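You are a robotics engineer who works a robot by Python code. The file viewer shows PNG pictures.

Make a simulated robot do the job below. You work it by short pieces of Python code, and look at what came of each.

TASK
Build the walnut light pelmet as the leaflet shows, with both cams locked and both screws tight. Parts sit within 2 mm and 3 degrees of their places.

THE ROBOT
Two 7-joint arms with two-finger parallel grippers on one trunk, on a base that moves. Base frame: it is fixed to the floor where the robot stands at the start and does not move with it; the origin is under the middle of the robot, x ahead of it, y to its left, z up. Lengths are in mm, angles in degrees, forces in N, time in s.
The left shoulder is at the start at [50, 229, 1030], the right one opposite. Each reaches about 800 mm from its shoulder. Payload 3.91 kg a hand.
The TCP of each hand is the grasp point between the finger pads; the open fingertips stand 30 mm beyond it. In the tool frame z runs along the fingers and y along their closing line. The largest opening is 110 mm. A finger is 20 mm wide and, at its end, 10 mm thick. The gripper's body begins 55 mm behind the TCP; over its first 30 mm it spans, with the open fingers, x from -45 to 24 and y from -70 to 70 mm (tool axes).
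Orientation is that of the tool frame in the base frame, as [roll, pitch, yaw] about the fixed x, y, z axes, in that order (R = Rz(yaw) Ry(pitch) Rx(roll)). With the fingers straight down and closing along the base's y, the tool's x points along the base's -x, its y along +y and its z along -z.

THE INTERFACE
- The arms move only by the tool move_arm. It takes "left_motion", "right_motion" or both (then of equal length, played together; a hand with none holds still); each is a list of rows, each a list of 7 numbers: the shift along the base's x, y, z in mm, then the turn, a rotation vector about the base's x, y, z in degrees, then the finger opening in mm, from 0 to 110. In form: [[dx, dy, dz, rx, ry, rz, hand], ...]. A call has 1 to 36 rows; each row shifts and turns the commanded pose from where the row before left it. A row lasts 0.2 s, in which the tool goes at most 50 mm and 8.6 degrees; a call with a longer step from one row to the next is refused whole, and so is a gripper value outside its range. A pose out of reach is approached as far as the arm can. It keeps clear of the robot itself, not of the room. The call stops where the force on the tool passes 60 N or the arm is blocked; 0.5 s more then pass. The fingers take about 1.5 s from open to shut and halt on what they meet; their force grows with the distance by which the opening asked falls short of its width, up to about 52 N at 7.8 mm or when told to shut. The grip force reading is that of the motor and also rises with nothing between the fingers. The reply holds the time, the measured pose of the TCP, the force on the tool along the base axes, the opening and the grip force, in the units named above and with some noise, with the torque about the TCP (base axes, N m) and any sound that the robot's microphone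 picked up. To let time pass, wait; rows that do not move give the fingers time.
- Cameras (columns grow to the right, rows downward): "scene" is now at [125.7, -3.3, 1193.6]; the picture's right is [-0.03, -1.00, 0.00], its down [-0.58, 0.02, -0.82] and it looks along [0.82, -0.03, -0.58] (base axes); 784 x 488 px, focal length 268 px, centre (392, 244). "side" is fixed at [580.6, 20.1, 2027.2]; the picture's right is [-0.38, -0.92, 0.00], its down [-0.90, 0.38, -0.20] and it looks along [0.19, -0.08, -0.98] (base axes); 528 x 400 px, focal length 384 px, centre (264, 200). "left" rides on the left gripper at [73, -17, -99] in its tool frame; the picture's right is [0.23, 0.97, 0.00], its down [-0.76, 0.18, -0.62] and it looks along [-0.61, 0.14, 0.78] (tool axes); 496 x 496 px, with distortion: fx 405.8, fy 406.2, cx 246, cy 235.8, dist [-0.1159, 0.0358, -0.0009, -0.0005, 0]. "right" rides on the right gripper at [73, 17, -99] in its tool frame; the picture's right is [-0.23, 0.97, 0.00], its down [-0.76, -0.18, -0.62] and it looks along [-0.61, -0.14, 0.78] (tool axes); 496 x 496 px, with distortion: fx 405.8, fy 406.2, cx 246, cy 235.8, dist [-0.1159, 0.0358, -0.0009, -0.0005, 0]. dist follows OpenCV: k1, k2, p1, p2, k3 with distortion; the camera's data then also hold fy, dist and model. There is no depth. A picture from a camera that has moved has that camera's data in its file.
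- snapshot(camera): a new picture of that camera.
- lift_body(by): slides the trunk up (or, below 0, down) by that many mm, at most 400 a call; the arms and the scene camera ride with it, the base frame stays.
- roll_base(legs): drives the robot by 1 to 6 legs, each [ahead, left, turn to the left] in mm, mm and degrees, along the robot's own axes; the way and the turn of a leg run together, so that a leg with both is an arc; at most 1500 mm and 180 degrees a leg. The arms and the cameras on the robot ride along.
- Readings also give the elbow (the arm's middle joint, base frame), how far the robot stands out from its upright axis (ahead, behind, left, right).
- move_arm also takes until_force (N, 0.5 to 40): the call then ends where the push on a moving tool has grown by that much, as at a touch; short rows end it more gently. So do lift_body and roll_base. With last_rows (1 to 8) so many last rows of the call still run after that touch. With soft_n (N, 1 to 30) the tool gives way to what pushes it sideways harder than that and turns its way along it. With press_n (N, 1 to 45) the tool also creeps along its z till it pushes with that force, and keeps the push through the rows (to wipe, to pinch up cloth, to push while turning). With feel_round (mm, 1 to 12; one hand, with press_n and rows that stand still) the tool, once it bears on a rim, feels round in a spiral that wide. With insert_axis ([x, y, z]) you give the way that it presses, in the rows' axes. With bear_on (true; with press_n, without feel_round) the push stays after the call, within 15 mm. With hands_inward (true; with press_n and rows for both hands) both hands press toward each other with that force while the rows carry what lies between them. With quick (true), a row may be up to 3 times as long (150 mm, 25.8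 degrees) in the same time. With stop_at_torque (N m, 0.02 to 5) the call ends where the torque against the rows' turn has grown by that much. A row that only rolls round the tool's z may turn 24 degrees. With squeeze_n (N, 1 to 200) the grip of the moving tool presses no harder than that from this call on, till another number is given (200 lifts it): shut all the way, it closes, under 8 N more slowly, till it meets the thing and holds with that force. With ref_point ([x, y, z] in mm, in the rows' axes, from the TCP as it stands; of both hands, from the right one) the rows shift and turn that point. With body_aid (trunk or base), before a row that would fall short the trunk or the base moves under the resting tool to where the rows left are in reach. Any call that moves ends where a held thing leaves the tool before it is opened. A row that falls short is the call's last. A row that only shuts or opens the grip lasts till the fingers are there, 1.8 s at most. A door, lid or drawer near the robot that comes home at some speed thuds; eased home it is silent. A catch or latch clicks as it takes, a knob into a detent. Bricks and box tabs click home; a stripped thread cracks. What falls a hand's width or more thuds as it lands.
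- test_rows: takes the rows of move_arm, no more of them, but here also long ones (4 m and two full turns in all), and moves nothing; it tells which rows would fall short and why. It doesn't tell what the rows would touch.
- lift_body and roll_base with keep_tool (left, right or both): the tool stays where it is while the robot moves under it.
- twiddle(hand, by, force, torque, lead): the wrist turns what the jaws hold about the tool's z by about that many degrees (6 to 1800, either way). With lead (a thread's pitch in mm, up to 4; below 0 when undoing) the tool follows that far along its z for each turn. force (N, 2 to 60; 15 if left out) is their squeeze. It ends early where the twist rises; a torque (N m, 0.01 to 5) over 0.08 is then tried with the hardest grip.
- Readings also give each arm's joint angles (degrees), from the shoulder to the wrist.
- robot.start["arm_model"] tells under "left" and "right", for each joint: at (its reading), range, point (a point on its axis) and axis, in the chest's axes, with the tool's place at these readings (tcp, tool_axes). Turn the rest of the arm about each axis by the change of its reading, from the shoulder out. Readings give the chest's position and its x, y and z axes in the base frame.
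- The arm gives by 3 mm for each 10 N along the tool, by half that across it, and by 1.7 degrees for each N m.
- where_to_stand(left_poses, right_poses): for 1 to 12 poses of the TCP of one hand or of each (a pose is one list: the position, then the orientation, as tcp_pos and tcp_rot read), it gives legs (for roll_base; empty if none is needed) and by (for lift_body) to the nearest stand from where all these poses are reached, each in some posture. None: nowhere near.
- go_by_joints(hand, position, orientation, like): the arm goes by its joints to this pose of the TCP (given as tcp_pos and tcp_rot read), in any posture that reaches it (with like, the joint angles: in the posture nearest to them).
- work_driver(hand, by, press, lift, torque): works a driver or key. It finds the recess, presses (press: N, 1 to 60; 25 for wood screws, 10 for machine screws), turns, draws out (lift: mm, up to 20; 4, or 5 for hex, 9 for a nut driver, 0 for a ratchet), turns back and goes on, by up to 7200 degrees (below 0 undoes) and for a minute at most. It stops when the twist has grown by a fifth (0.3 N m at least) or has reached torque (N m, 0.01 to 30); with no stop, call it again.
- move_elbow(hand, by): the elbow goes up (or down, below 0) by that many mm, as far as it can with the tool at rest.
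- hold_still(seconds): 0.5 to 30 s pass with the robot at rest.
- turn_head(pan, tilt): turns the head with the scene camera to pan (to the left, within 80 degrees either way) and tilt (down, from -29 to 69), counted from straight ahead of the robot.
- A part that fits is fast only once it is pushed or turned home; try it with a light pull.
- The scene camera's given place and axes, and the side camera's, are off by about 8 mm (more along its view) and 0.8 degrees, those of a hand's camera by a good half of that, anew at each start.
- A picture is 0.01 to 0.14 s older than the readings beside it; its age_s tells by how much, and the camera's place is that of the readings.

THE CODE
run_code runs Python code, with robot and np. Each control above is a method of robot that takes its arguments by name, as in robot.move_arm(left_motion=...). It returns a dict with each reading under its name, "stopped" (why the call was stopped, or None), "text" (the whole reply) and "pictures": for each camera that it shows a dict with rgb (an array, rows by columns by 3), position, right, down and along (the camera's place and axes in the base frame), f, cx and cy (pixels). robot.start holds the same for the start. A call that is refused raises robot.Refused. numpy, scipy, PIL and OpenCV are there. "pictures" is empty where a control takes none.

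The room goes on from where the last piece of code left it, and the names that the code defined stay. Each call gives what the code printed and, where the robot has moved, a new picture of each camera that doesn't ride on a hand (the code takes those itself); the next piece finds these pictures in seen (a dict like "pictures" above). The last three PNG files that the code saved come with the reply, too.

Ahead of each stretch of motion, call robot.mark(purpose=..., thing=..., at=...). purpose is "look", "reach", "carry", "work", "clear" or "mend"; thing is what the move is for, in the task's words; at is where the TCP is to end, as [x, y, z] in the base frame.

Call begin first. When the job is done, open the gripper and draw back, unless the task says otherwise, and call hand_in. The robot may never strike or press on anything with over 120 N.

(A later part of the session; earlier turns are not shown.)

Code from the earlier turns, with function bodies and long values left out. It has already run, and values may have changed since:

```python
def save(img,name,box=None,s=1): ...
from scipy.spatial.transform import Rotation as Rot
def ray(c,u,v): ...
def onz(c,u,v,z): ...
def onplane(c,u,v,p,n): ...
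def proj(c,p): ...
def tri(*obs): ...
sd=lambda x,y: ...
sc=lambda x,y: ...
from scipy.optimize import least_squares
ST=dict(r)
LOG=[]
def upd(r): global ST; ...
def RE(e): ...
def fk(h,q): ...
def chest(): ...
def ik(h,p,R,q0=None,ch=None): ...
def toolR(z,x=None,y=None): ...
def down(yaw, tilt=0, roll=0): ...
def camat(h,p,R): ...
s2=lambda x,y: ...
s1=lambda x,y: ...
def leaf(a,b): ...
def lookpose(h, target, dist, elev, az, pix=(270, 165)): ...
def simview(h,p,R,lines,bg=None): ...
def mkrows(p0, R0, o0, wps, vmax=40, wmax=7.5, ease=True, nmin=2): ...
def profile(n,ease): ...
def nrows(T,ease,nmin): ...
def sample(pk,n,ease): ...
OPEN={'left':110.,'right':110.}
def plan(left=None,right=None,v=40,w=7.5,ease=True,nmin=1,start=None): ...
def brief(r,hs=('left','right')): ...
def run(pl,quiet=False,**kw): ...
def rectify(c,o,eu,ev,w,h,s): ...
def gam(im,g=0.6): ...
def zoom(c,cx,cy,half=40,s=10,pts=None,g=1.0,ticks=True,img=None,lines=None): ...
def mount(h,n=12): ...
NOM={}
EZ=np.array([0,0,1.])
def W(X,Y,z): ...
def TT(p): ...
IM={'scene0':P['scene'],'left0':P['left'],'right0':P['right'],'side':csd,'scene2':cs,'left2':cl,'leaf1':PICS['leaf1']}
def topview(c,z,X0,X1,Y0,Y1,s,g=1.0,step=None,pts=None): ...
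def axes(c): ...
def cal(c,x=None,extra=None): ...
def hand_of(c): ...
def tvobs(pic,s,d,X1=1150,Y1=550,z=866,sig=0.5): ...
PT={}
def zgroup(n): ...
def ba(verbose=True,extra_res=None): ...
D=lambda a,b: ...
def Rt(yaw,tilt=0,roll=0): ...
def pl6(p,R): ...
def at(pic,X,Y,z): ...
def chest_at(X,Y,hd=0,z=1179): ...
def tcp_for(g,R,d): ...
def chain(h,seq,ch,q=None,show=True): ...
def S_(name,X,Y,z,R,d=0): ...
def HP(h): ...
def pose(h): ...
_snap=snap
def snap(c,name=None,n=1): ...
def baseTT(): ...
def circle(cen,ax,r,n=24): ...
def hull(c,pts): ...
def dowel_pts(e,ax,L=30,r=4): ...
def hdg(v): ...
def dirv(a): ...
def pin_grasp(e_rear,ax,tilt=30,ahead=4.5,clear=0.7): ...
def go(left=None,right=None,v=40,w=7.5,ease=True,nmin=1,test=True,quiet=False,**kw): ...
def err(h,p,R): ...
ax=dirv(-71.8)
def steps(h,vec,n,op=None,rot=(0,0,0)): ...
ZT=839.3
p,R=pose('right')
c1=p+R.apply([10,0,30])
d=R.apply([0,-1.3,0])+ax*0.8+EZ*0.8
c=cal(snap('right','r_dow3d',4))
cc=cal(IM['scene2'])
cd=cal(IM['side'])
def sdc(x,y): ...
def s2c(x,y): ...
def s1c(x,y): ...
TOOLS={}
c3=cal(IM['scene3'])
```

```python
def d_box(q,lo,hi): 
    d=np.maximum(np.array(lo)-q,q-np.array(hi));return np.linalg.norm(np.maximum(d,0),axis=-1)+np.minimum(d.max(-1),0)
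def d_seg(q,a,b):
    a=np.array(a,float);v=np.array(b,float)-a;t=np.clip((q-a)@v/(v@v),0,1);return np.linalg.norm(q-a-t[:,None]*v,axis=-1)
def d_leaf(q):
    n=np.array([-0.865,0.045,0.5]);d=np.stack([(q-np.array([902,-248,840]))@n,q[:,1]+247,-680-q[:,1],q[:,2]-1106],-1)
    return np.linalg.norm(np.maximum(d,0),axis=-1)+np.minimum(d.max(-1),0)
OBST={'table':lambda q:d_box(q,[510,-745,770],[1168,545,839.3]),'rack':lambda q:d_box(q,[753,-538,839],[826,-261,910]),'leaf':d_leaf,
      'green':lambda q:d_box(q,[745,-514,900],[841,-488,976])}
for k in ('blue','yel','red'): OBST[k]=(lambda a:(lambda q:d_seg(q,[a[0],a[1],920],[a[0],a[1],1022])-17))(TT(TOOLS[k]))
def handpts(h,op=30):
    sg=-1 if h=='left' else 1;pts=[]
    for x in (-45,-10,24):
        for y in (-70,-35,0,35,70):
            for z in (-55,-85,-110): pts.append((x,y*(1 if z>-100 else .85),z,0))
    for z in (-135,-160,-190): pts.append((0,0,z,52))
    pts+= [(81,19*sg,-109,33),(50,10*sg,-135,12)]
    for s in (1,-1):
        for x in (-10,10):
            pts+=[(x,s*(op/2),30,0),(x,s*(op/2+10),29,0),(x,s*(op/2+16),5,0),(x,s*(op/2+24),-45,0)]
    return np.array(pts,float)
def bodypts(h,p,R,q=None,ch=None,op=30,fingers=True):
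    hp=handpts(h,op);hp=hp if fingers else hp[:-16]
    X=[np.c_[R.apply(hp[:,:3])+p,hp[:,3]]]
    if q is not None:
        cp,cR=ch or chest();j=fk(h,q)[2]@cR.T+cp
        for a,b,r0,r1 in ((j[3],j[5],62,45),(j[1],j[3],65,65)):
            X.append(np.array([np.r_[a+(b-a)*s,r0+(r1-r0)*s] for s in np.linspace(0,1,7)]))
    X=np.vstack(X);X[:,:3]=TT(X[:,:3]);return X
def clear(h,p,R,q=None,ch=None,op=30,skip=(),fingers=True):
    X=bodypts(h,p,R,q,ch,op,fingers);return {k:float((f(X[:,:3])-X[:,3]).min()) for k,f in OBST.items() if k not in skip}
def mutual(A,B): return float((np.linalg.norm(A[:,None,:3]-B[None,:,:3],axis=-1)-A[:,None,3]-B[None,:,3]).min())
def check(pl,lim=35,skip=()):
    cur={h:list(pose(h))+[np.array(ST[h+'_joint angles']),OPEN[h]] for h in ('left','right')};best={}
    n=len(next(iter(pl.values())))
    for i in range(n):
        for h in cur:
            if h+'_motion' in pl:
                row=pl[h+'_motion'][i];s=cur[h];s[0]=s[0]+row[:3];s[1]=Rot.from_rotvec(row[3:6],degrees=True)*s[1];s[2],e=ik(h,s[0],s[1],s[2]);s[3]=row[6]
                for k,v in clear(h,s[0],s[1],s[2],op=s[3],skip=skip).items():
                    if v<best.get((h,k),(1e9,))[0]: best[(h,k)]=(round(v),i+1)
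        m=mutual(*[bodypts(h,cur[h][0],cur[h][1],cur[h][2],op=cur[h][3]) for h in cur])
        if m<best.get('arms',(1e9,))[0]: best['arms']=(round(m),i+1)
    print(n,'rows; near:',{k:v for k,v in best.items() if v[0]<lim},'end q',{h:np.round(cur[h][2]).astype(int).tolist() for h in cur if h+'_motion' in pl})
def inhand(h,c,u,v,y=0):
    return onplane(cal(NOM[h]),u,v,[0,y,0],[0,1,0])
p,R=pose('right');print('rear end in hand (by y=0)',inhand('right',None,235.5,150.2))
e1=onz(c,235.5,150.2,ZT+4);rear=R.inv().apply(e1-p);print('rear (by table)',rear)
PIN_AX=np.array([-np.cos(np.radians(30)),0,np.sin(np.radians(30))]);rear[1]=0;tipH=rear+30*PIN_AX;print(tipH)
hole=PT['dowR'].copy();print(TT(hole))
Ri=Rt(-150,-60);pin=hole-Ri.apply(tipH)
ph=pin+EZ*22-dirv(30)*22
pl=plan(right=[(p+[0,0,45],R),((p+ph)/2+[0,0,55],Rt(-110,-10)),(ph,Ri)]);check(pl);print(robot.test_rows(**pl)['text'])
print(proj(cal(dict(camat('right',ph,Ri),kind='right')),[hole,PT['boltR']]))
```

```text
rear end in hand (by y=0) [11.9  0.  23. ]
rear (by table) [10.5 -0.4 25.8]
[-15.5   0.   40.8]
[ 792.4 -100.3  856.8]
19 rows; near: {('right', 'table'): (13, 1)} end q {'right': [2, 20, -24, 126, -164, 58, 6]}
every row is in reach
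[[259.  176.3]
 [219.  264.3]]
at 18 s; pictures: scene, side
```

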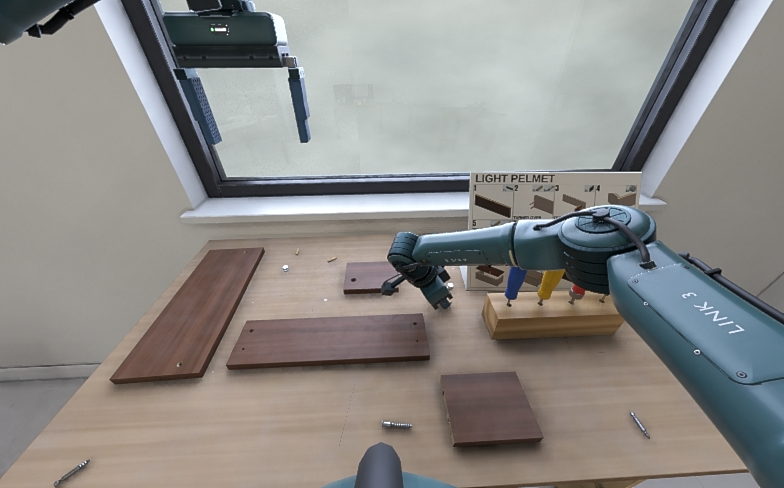

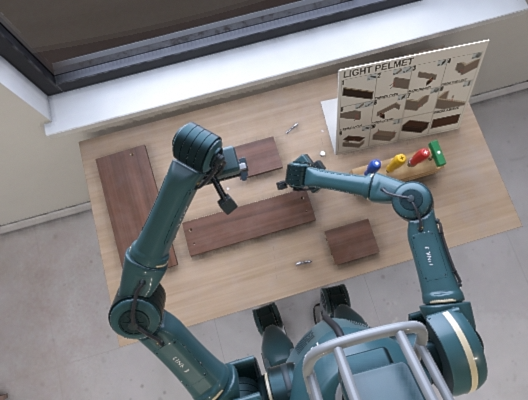

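```python
rear=np.array([10.8,0,25.2]);tipH=rear+30*PIN_AX
pin=hole-Ri.apply(tipH);ph=pin+EZ*20-dirv(30)*50
print(proj(cal(dict(camat('right',ph,Ri),kind='right')),[hole,PT['boltR']]))
robot.mark(purpose="carry",thing="dowel",at=pin.tolist())
go(right=[(p+[0,0,45],R),((p+ph)/2+[0,0,55],Rt(-110,-10)),(ph,Ri)]);err('right',ph,Ri);print(TT(ST['right_elbow']))
c=cal(snap('right','r_hole1',4))
save(zoom(c,248,180,(200,180),3.5,pts=proj(c,[hole,PT['boltR'],PT['fBR'],PT['fFR']])),'a.png')
```

```text
[[251.7 123.9]
 [213.1 204.2]]
t=22.5 stopped=None
 right: p=[706.0, -219.7, 910.1] r=[-179.2, -59.8, 23.0] F=[-0.4, -0.1, -0.3] T=[0.07, 0.0, 0.0] open=6.5 grip=42.2 q=[-1.5, 25.7, -24.4, 129.8, -163.2, 55.6, 9.2]
 >> right joints allow a turn about the tool's z of: [60.0, -180.0]
right err T [0.7, -1.67, 1.04] rot [0.28, 0.23, 0.0]
[ 358.5 -389.5  895.8]
zoom origin 48 0 scale 3.5
at 23 s; pictures: scene, side, a.png
```

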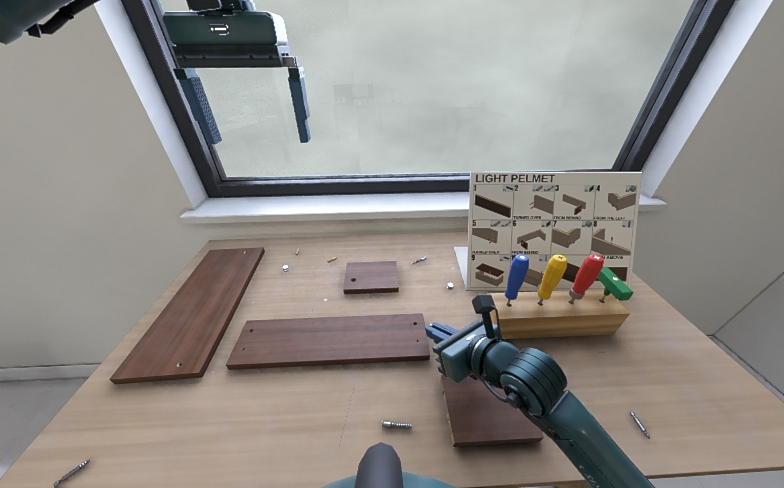

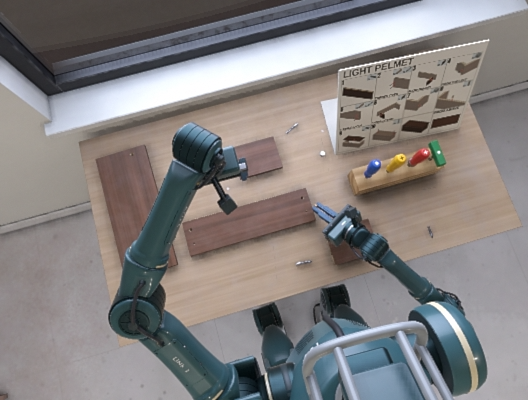

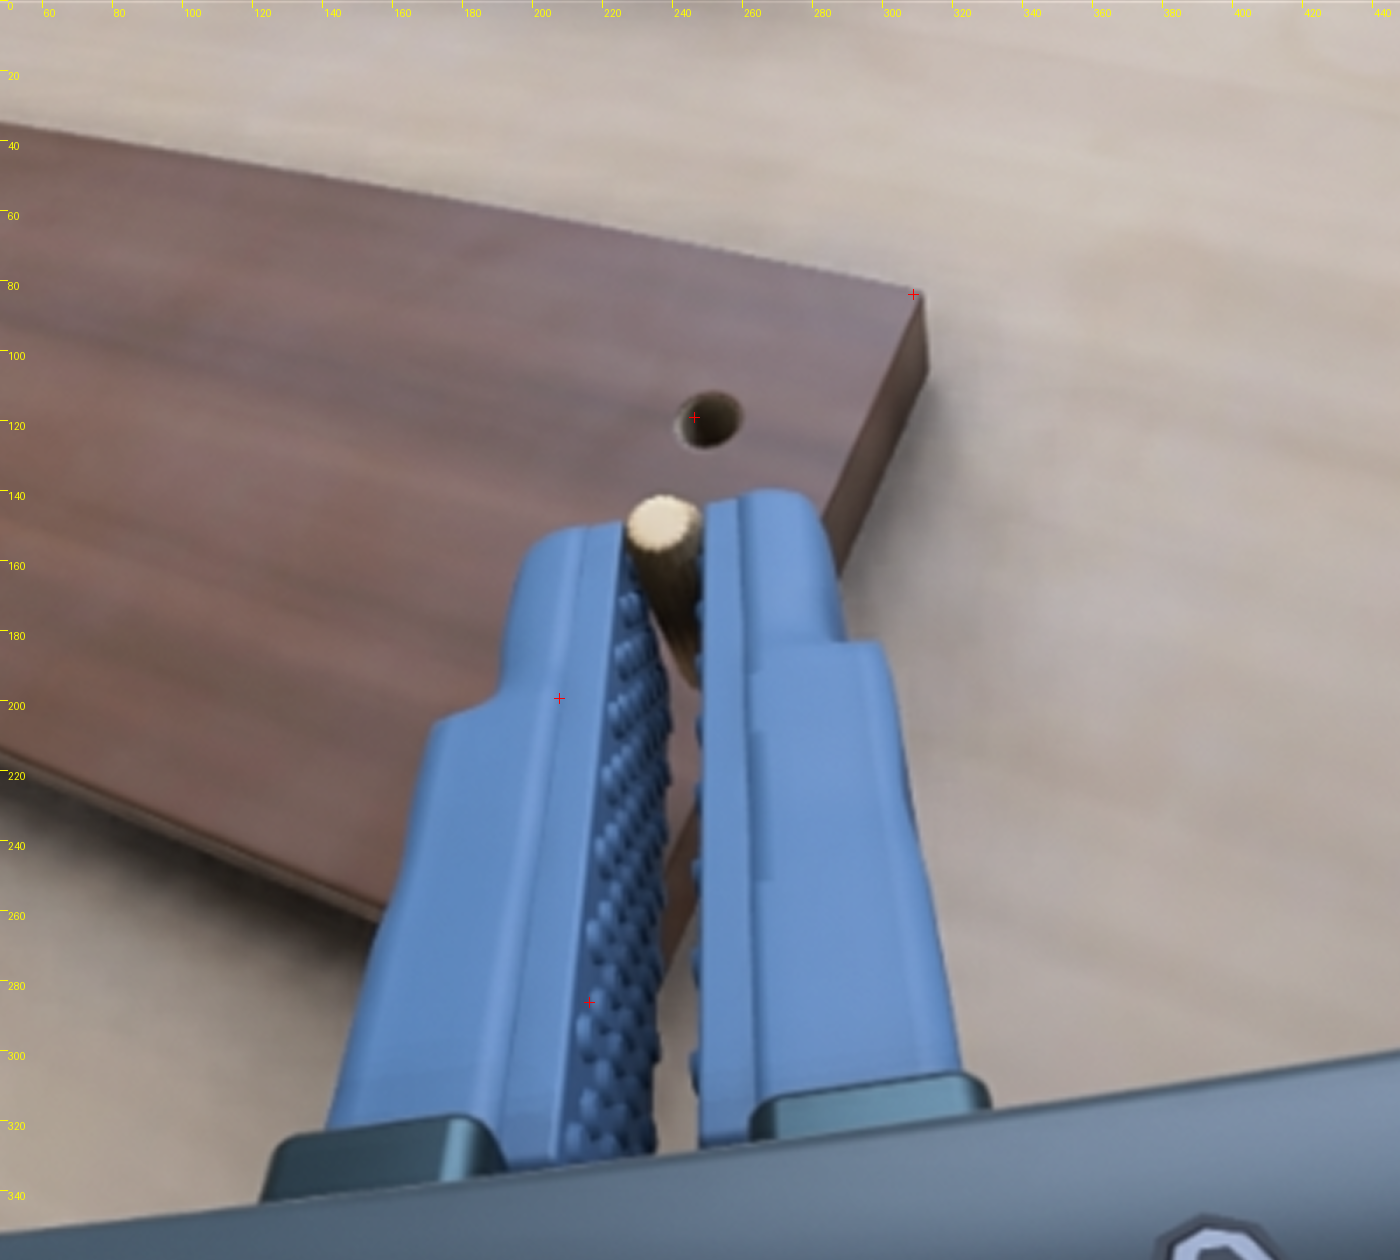

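```python
print(HP('right')[0],ST['right_tcp_pos'],ph);print(HP('left')[0],ST['left_tcp_pos'],hand_of(IM['left3'])[0])
save(np.hstack([zoom(c,250,120,(20,25),16),zoom(c,310,95,(20,25),16)]),'a.png')
def thick(c,top,bot,z0):
    b=onz(c,*bot,z0);s=least_squares(lambda t:proj(c,b+EZ*t[0])-top,[16.]);return s.x[0],s.fun,TT(b)
print(thick(c,(311.8,82.8),(313.5,105.8),ZT))
```

```text
[ 705.6 -221.9  911.1] [706.0, -219.7, 910.1] [ 705.1 -220.2  910.1]
[ 806.6   36.5 1281.4] [805.5, 35.4, 1281.2] [ 806.8   36.5 1280.8]
zoom origin 230 95 scale 16
zoom origin 290 70 scale 16
(np.float64(17.813751883705983), array([-0.1,  0. ]), array([ 821. , -122.9,  839.3]))
at 23 s; pictures: a.png
```

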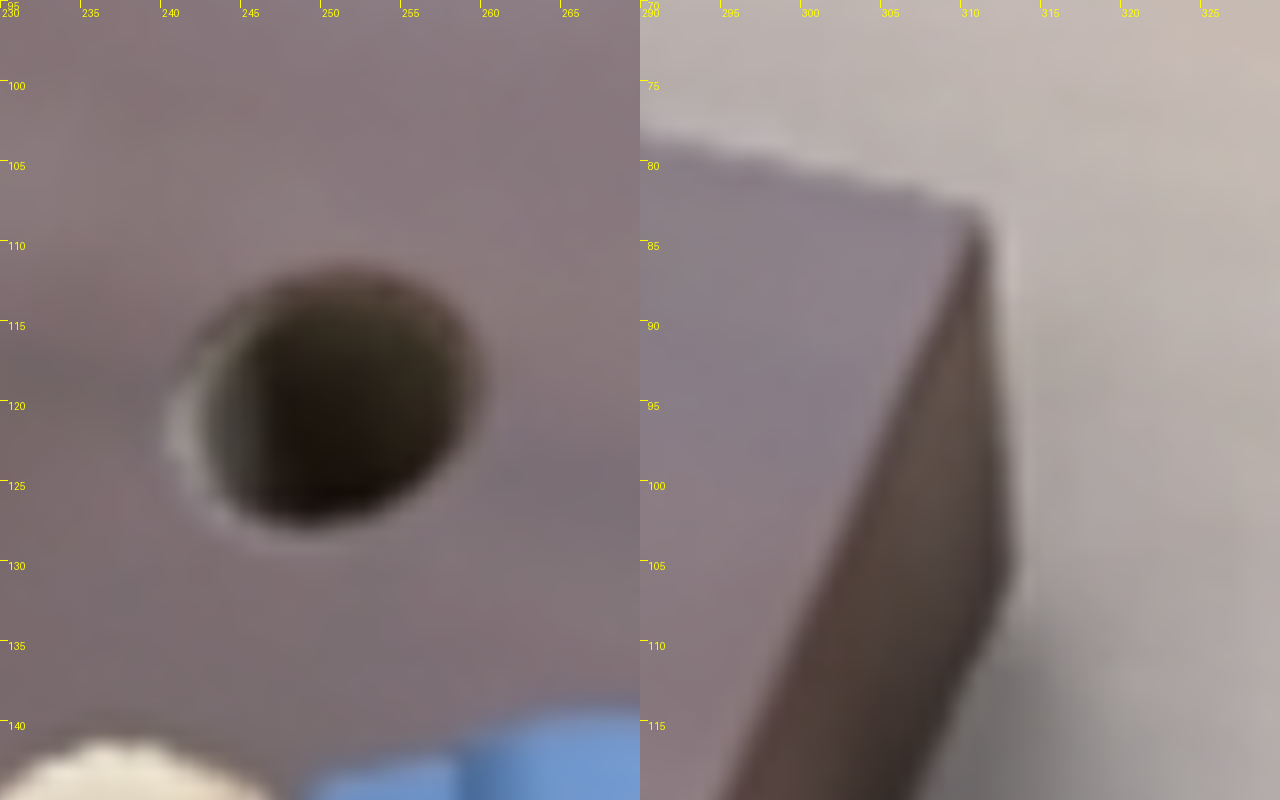

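```python
TH=18.;ZB=ZT+TH
_PC={}
def pose(h):
    key=(h,ST['t'])
    if key not in _PC:
        a,A=HP(h);b,B=np.array(ST[h+'_tcp_pos'],float),RE(ST[h+'_tcp_rot'])
        _PC[key]=((a+b)/2,Rot.concatenate([A,B]).mean());LOG.append((h,ST['t'],B.inv().apply(a-b),(B.inv()*A).as_rotvec(degrees=True)))
    return _PC[key][0].copy(),_PC[key][1]
def camfrom(h,p,R):
    n=NOM[h];d={k:n[k] for k in ('f','fy','cx','cy','dist','kind')}
    d.update(position=p+R.apply(n['position']),right=R.apply(n['right']),down=R.apply(n['down']),along=R.apply(n['along']));return d
def snap(c,name=None,n=4):
    p=_snap(c,None,n);p['kind']=c;p.pop('all',None)
    if c in NOM: p.update(camfrom(c,*pose(c)))
    if name: IM[name]=p
    return p
c=cal(snap('right','r_hole1'));p,R=pose('right')
hole=onz(c,250.3,120.2,ZB);print('hole',TT(hole),'corner',TT(onz(c,311.8,82.8,ZB)))
print('pin axis',R.apply(PIN_AX)*100)
pin=hole-Ri.apply(tipH)
go(right=[(pin+EZ*12-dirv(30)*12,Ri),(pin+EZ*3,Ri)],v=20);err('right',pin+EZ*3,Ri)
c=cal(snap('right','r_hole2'));cs_=cal(snap('scene','s_tmp',8));cl_=cal(snap('left','l_tmp',4))
save(zoom(c,250,170,(120,110),5,pts=proj(c,[hole,PT['boltR'],onz(cal(IM['r_hole1']),311.8,82.8,ZB)])),'a.png')
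save(zoom(cs_,*proj(cs_,hole),25,20,pts=proj(cs_,[hole])),'b.png')
```

```text
hole [ 791.8 -101.6  857.3] corner [ 820.4 -121.9  857.3]
pin axis [  -0.5    0.5 -100. ]
t=23.6 stopped=None
 right: p=[749.1, -201.6, 891.1] r=[-179.9, -60.3, 23.0] F=[-0.6, 0.8, -0.2] T=[-0.06, 0.04, 0.04] open=6.5 grip=42.3 q=[0.5, 10.6, -20.2, 119.0, -164.0, 55.2, -4.9]
 >> right joints allow a turn about the tool's z of: [30.0, -170.0]
right err T [-0.87, -0.24, -2.74] rot [0.19, -0.27, -0.37]
zoom origin 130 60 scale 5
zoom origin 390 298 scale 20
at 24 s; pictures: scene, side, a.png, b.png
```

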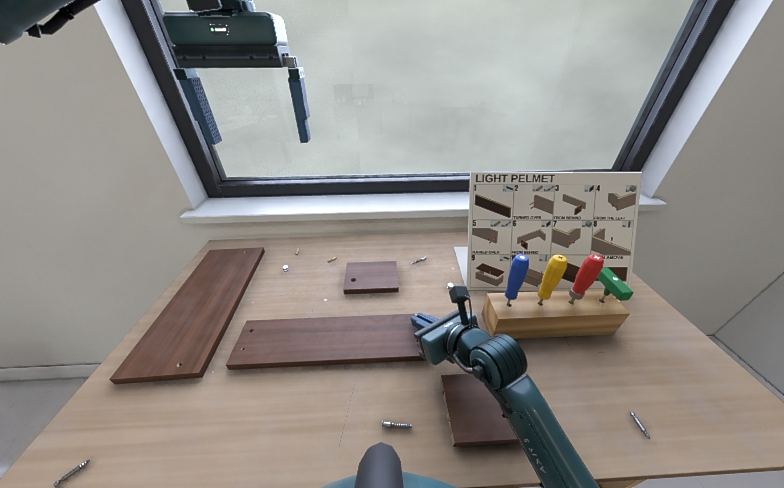

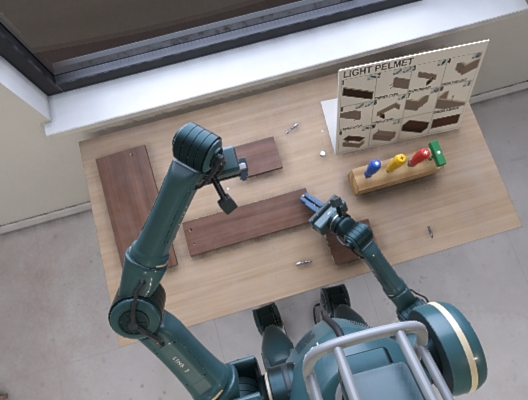

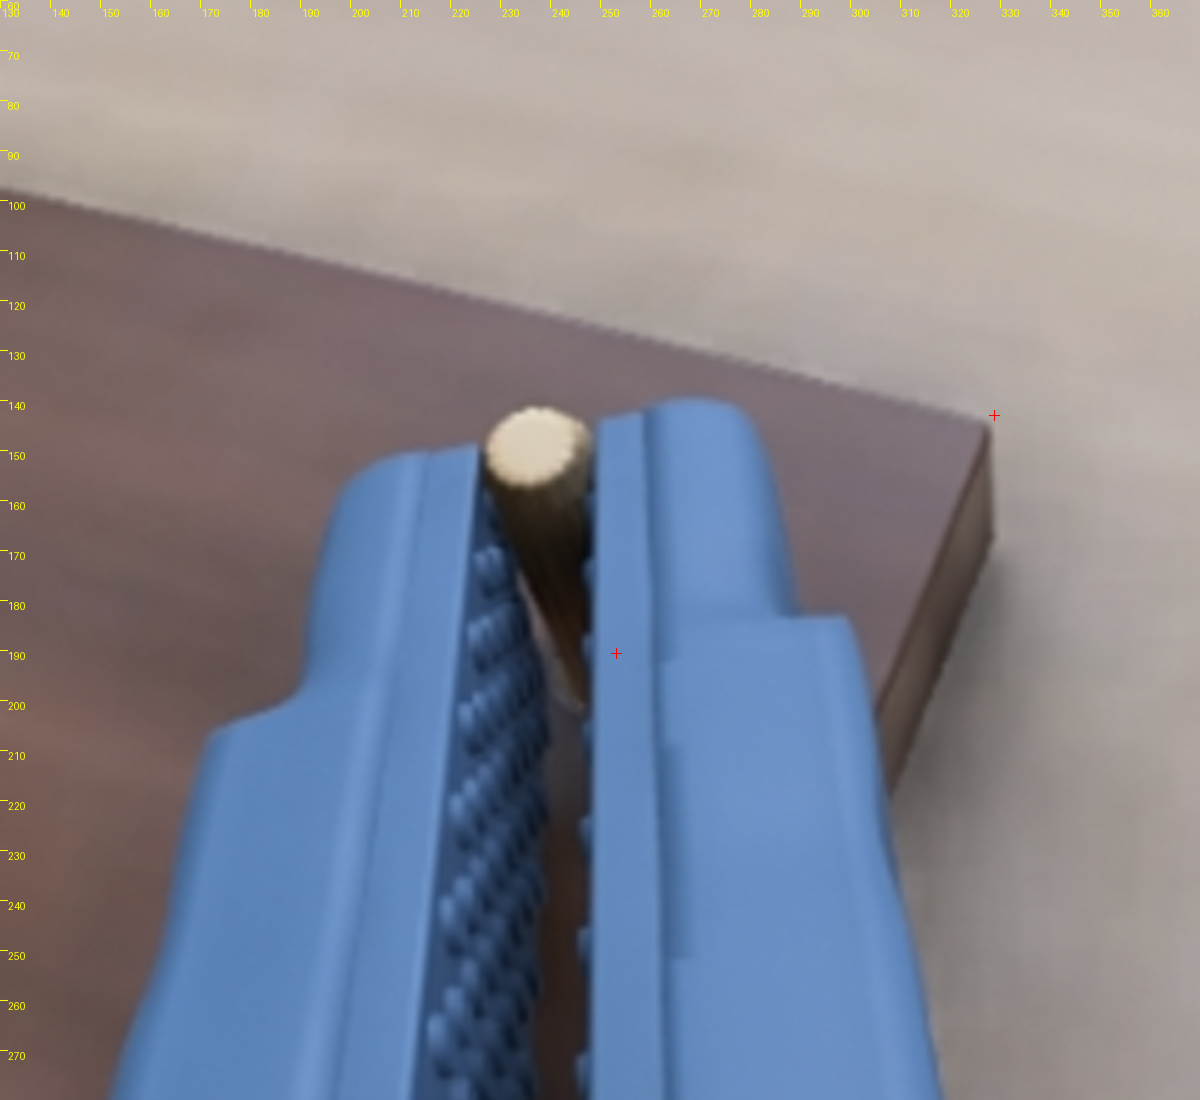

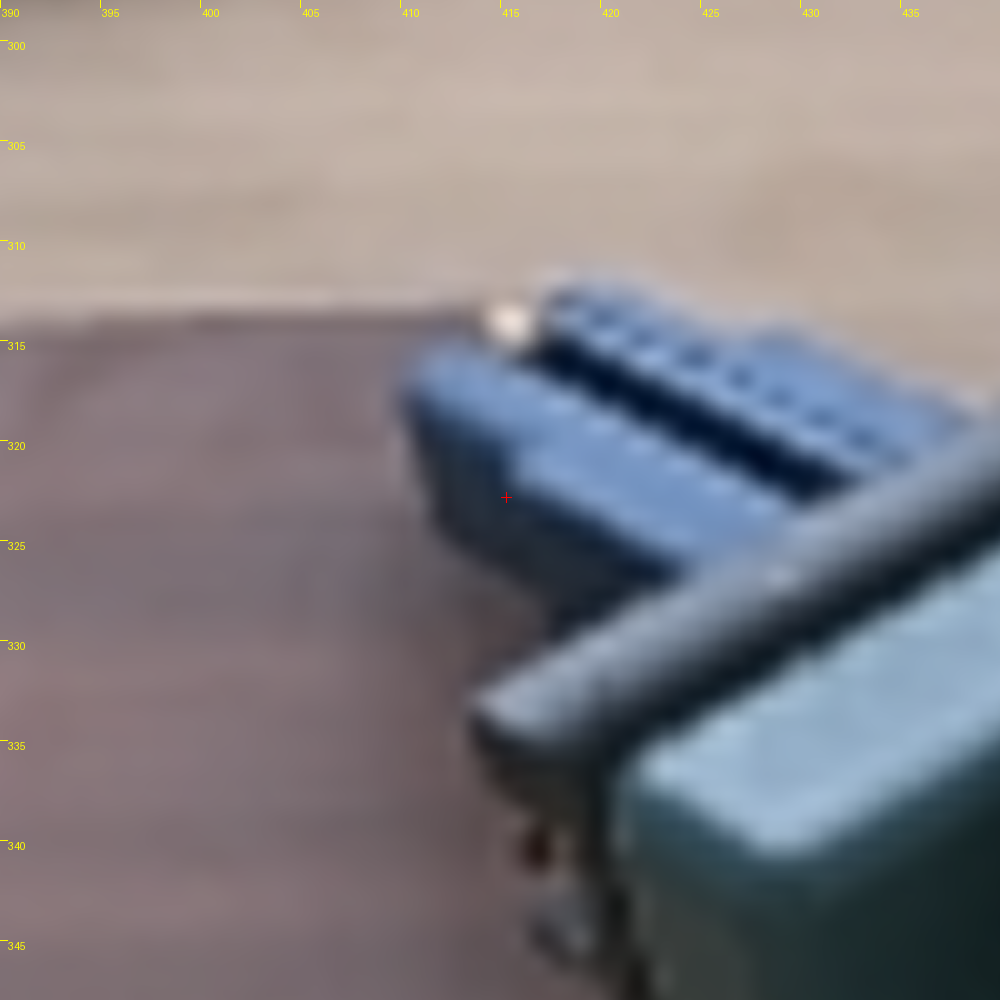

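```python
p,R=pose('right');k1=onz(cal(IM['r_hole1']),311.8,82.8,ZB);k2=onz(c,328.0,144.3,ZB);hole2=hole+(k2-k1)
tip=p+R.apply(tipH);d=hole2-tip;print('offset',TT(d));d[2]=0
robot.mark(purpose="work",thing="dowel",at=(pin-8*EZ).tolist())
r=run({'right_motion':steps('right',d,1)+steps('right',[0,0,-8],10)},until_force=10)
p,R=pose('right');print('tip',TT(p+R.apply(tipH)),'low corner',TT(p+R.apply([-10,0,30])))
c=cal(snap('right','r_tmp'));save(zoom(c,250,170,(100,70),6),'a.png')
```

```text
offset [ 0.1  0.4 -0.4]
t=26.0 stopped=None
 right: p=[750.3, -201.2, 887.6] r=[-179.8, -60.7, 23.0] F=[-0.1, -1.3, 3.9] T=[0.04, -0.08, -0.01] open=6.5 grip=42.4 q=[-0.4, 9.3, -19.3, 118.5, -163.9, 54.3, -6.7]
 >> right joints allow a turn about the tool's z of: [20.0, -170.0]
tip [ 791.7 -101.8  854.8] low corner [ 786.2 -105.   864.3]
zoom origin 150 100 scale 6
at 26 s; pictures: scene, side, a.png
```

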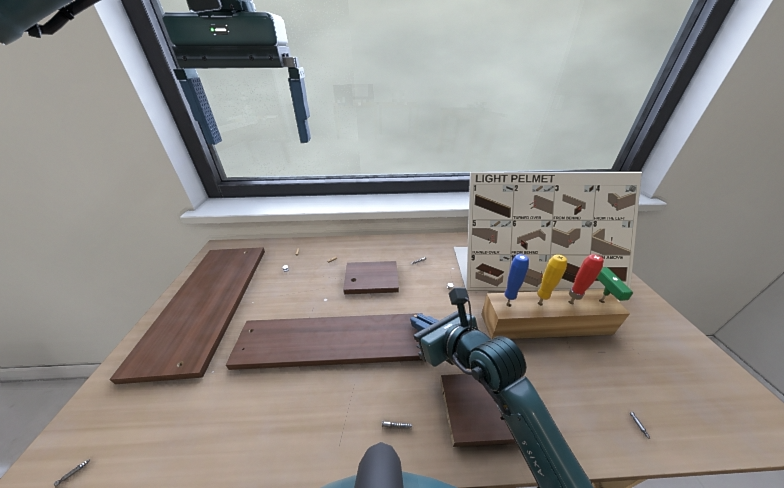

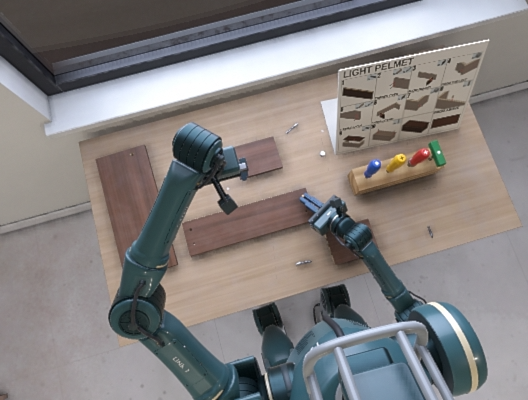

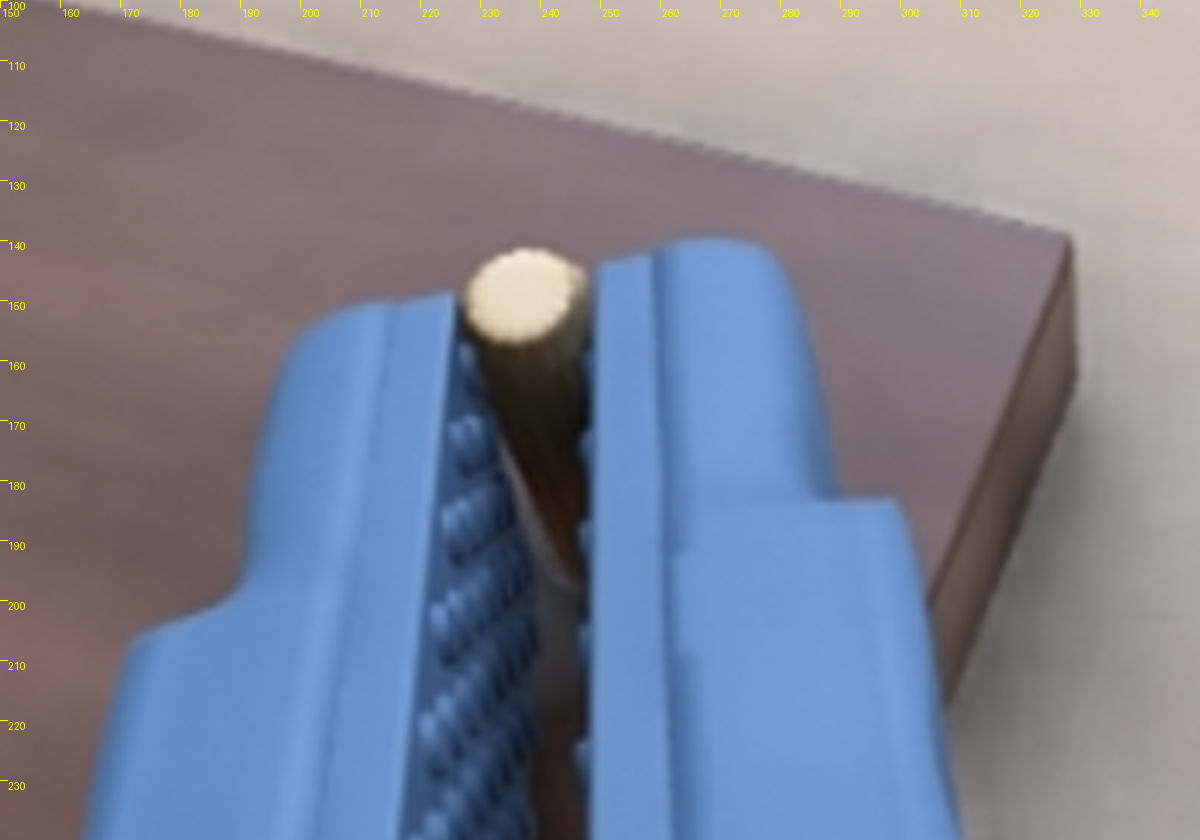

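```python
r=run({'right_motion':steps('right',[0,0,0],8)},press_n=22,insert_axis=[0,0,-1])
p,R=pose('right');print('tip',TT(p+R.apply(tipH)),'low corner',TT(p+R.apply([-10,0,30])))
c=cal(snap('right','r_tmp'));save(zoom(c,250,170,(100,70),6),'a.png')
```

```text
t=27.8 stopped=None
 right: p=[749.0, -201.0, 880.9] r=[179.6, -62.6, 23.3] F=[-3.7, -2.6, 21.6] T=[0.19, -0.36, 0.02] open=6.5 grip=41.6 q=[-1.6, 9.7, -19.4, 117.1, -163.5, 49.9, -7.6]
 >> right joints allow a turn about the tool's z of: [30.0, -170.0]
tip [ 792.4 -100.6  848.9] low corner [ 786.6 -103.8  858.2]
zoom origin 150 100 scale 6
at 28 s; pictures: scene, side, a.png
```

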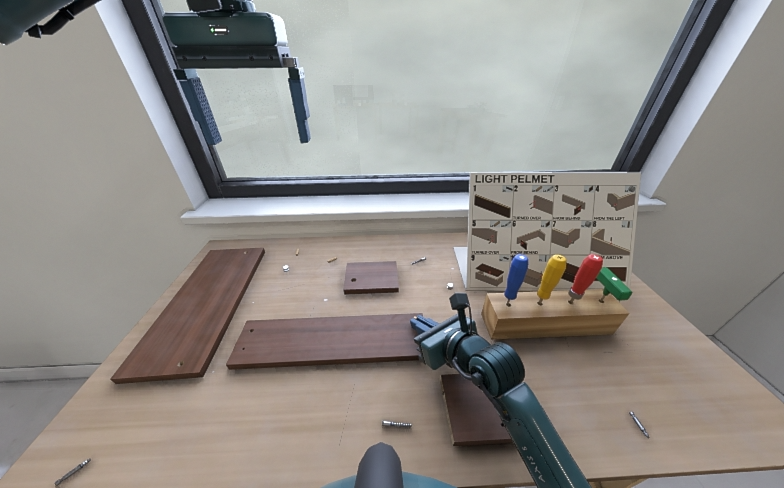

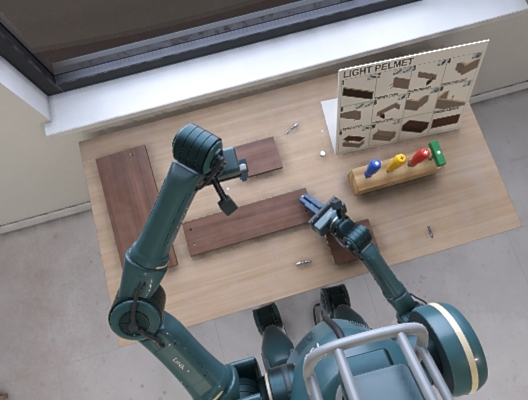

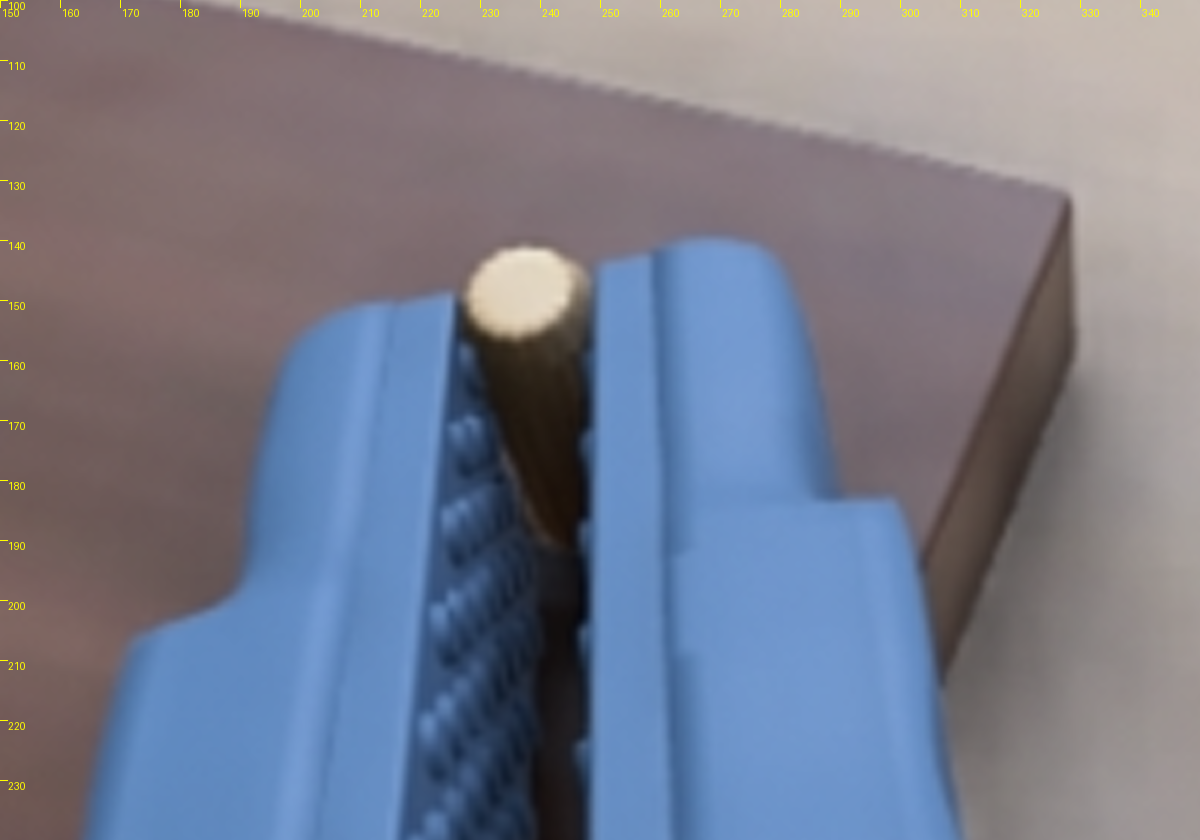

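```python
DOW1=hole2.copy()
robot.mark(purpose="clear",thing="dowel",at=(p+EZ*40).tolist())
r=run({'right_motion':steps('right',[0,0,4],1,12)+steps('right',[0,0,4],1,20)+steps('right',-dirv(30)*10+EZ*16,1,20)+steps('right',-dirv(30)*20+EZ*20,1,20)})
c=cal(snap('right','r_dow_in'));save(zoom(c,250,170,(120,110),5,lines=[hull(c,dowel_pts(DOW1-8.4*EZ,EZ))]),'a.png')
```

```text
t=29.1 stopped=None
 right: p=[723.0, -212.7, 912.0] r=[179.9, -60.1, 23.1] F=[0.0, -0.1, 0.1] T=[0.0, -0.01, -0.03] open=20.2 grip=0.0 q=[-3.1, 11.5, -17.7, 126.7, -163.1, 59.7, -5.4]
 >> right joints allow a turn about the tool's z of: [30.0, -180.0]
zoom origin 130 60 scale 5
at 29 s; pictures: scene, side, a.png
```

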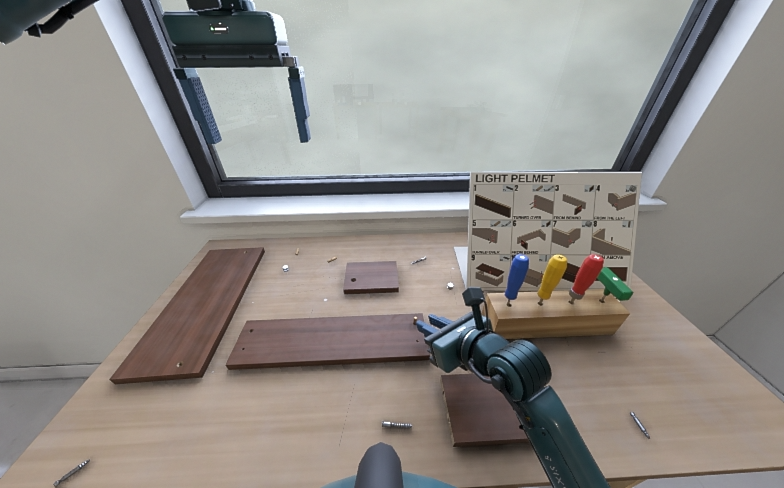

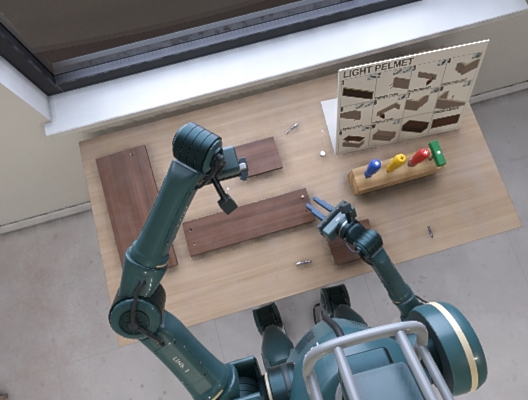

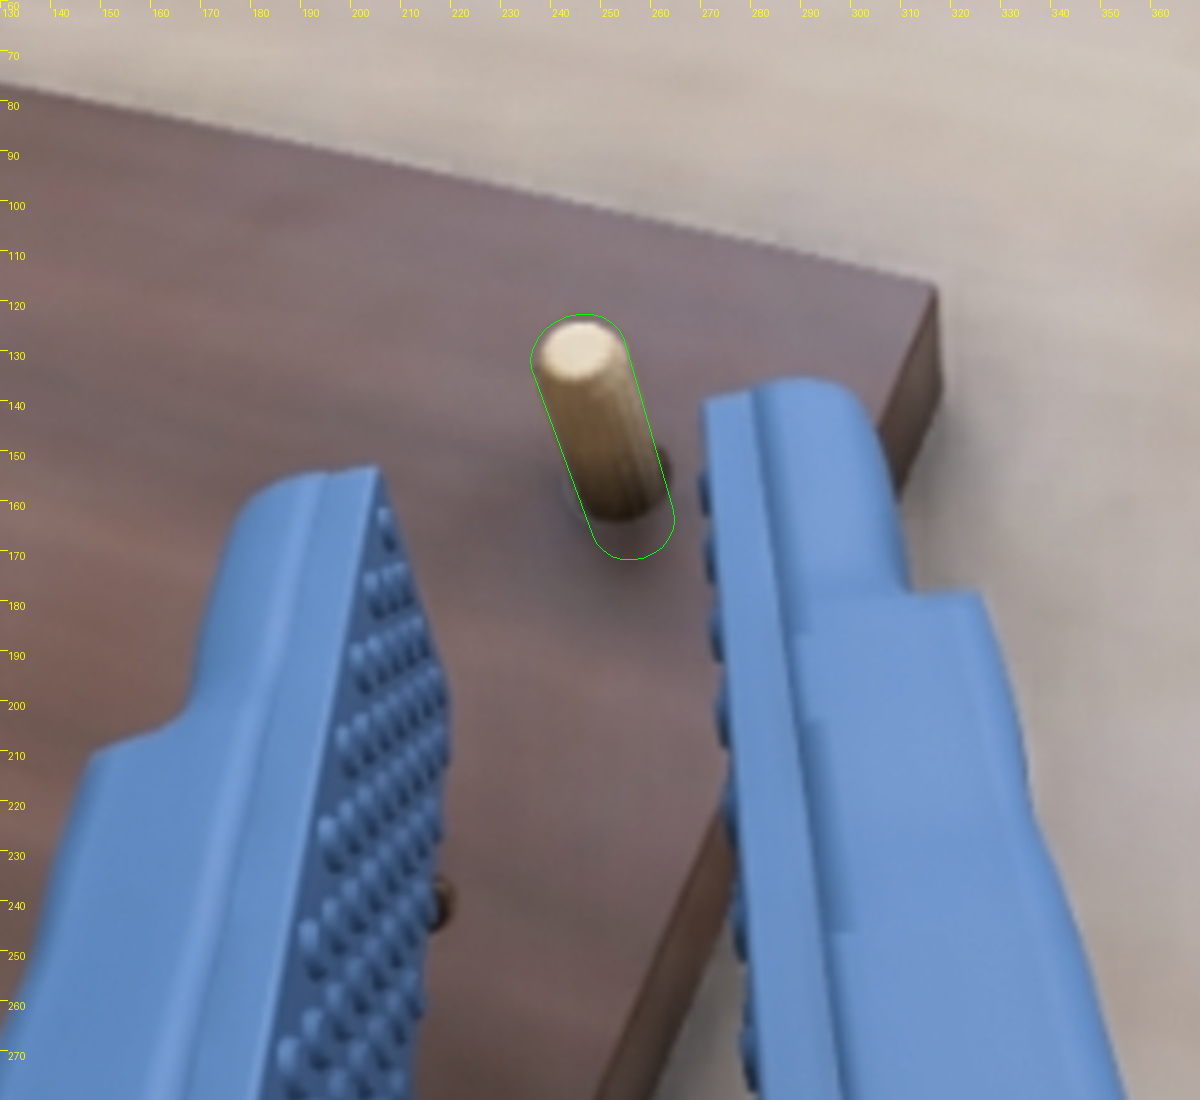

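```python
top=DOW1+EZ*21.6
Rv=Rt(-150,0);pv=top+EZ*(30+5)
p,R=pose('right')
wp=[((p+pv)/2+EZ*25,Rt(-150,-30),4),(pv+EZ*12,Rt(-150,-6),0),(pv,Rv,0)]
pl=plan(right=wp,w=6);check(pl);print(robot.test_rows(**pl)['text'])
```

```text
13 rows; near: {('right', 'table'): (7, 6)} end q {'right': [49, 9, -44, 85, -139, 115, 17]}
every row is in reach
at 29 s; pictures: scene, side
```

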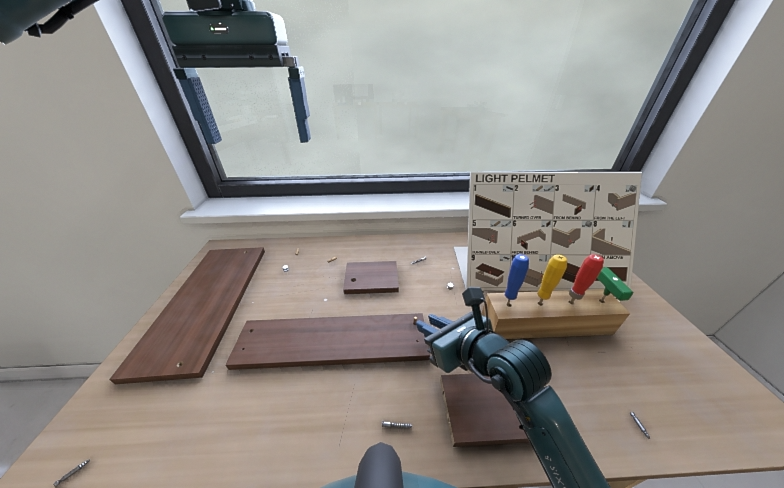

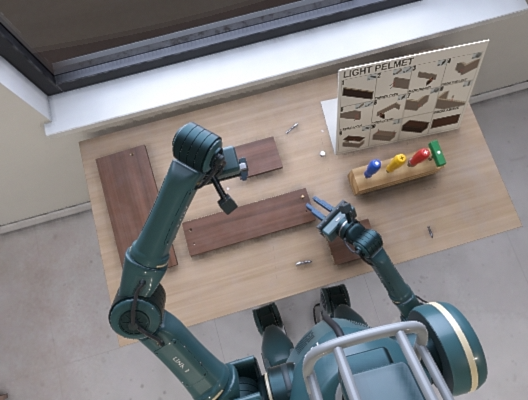

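```python
robot.mark(purpose="work",thing="dowel",at=(top+EZ*27).tolist())
r=upd(robot.move_elbow(hand='right',by=200));brief(r,['right']);print(TT(r['right_elbow']))
pl=plan(right=wp,w=6);check(pl);print(robot.test_rows(**pl)['text'])
```

```text
t=29.7 stopped=None
 right: p=[723.0, -212.7, 912.3] r=[179.8, -60.1, 23.3] F=[-0.3, -0.3, -0.8] T=[-0.01, 0.01, 0.03] open=20.2 grip=0.1 q=[-1.0, 17.1, -21.5, 126.7, -164.1, 58.0, 1.5]
 >> right hand out of reach, approached as far as the arm can: row 1
[ 362.3 -345.4  879.8]
13 rows; near: {('right', 'table'): (11, 5)} end q {'right': [49, 9, -44, 85, -139, 115, 17]}
every row is in reach
at 30 s; pictures: scene, side
```

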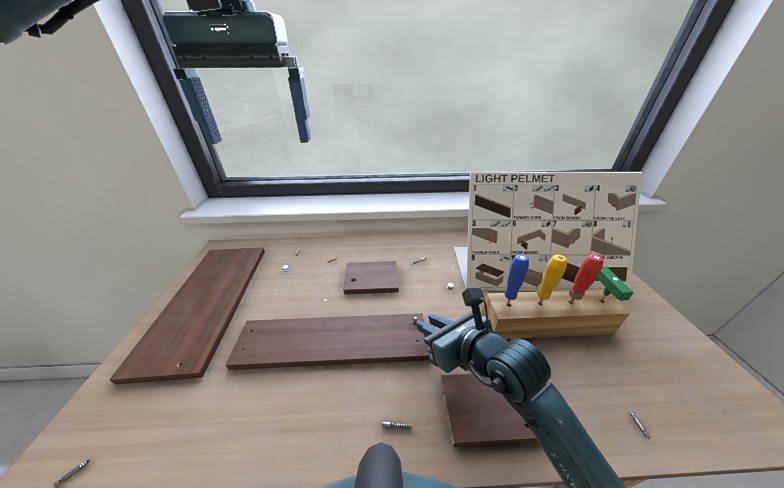

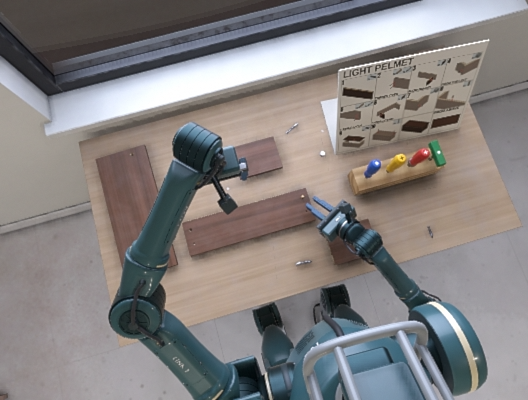

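```python
p,R=pose('right')
for up,back in ((25,0),(70,20),(100,30),(60,60)):
    wp=[(p+EZ*up-dirv(30)*back,Rt(-150,-38),8),(pv+EZ*(up*0.8)-dirv(30)*15,Rt(-150,-8),0),(pv+EZ*12,Rv,0),(pv,Rv,0)]
    pl=plan(right=wp,w=7);check(pl,60)
```

```text
11 rows; near: {('right', 'table'): (12, 5), ('right', 'rack'): (52, 1)} end q {'right': [51, 11, -46, 85, -136, 113, 19]}
11 rows; near: {('right', 'table'): (26, 4), ('right', 'rack'): (52, 1)} end q {'right': [52, 11, -48, 85, -134, 112, 20]}
12 rows; near: {('right', 'table'): (45, 12), ('right', 'rack'): (53, 1)} end q {'right': [57, 16, -57, 85, -125, 107, 25]}
11 rows; near: {('right', 'table'): (28, 5), ('right', 'rack'): (54, 1)} end q {'right': [51, 11, -47, 85, -135, 113, 19]}
at 30 s; pictures: none, as the robot has not moved
```

```python
up,back=100,30
wp=[(p+EZ*up-dirv(30)*back,Rt(-150,-38),8),(pv+EZ*(up*0.8)-dirv(30)*15,Rt(-150,-8),0),(pv+EZ*12,Rv,0),(pv,Rv,0)]
go(right=wp,w=7,v=35);err('right',pv,Rv);print(TT(ST['right_elbow']))
p,R=pose('right');d=pv-p;d[2]=0
r=run({'right_motion':steps('right',d,1)+steps('right',[0,0,-9],9)},until_force=4);z0=pose('right')[0][2]-30;print('touch at',z0-ZB)
r=run({'right_motion':steps('right',[0,0,0],10)},press_n=40);print('pressed',pose('right')[0][2]-30-ZB)
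```

```text
t=32.5 stopped=None
 right: p=[774.7, -189.1, 913.2] r=[-180.0, 0.2, 23.5] F=[0.1, -0.6, -0.2] T=[0.0, 0.0, -0.01] open=0.1 grip=3.8 q=[61.4, 17.5, -62.7, 84.8, -119.5, 103.5, 27.1]
 >> right joints allow a turn about the tool's z of: [150.0, -200.0]
right err T [0.19, 0.75, -0.33] rot [-0.01, 0.15, -0.03]
[ 616.5 -339.7 1041.2]
t=34.7 stopped=stopped in row 9 (right hand): the force on the tool changed by as much as was asked; the commanded pose now lies on the row's line, as far along as the tool got
 right: p=[774.2, -191.1, 908.1] r=[-179.9, 0.2, 23.5] F=[0.1, 0.4, 0.6] T=[-0.01, 0.01, -0.01] open=0.1 grip=3.5 q=[63.1, 18.7, -66.3, 84.9, -117.0, 100.8, 28.1]
 >> right joints allow a turn about the tool's z of: [150.0, -200.0] | stopped in row 9 (right hand): the force on the tool changed by as much as was asked; the commanded pose now lies on the row's line, as far along as the tool got
touch at 20.45265547128338
t=36.9 stopped=None
 right: p=[773.8, -190.4, 906.3] r=[179.8, -0.6, 23.4] F=[-7.7, -5.8, 40.5] T=[-0.15, 0.15, -0.02] open=0.1 grip=3.6 q=[62.8, 18.7, -66.6, 84.5, -117.6, 99.8, 27.8]
 >> right joints allow a turn about the tool's z of: [160.0, -200.0]
pressed 18.383634069076265
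at 37 s; pictures: scene, side
```

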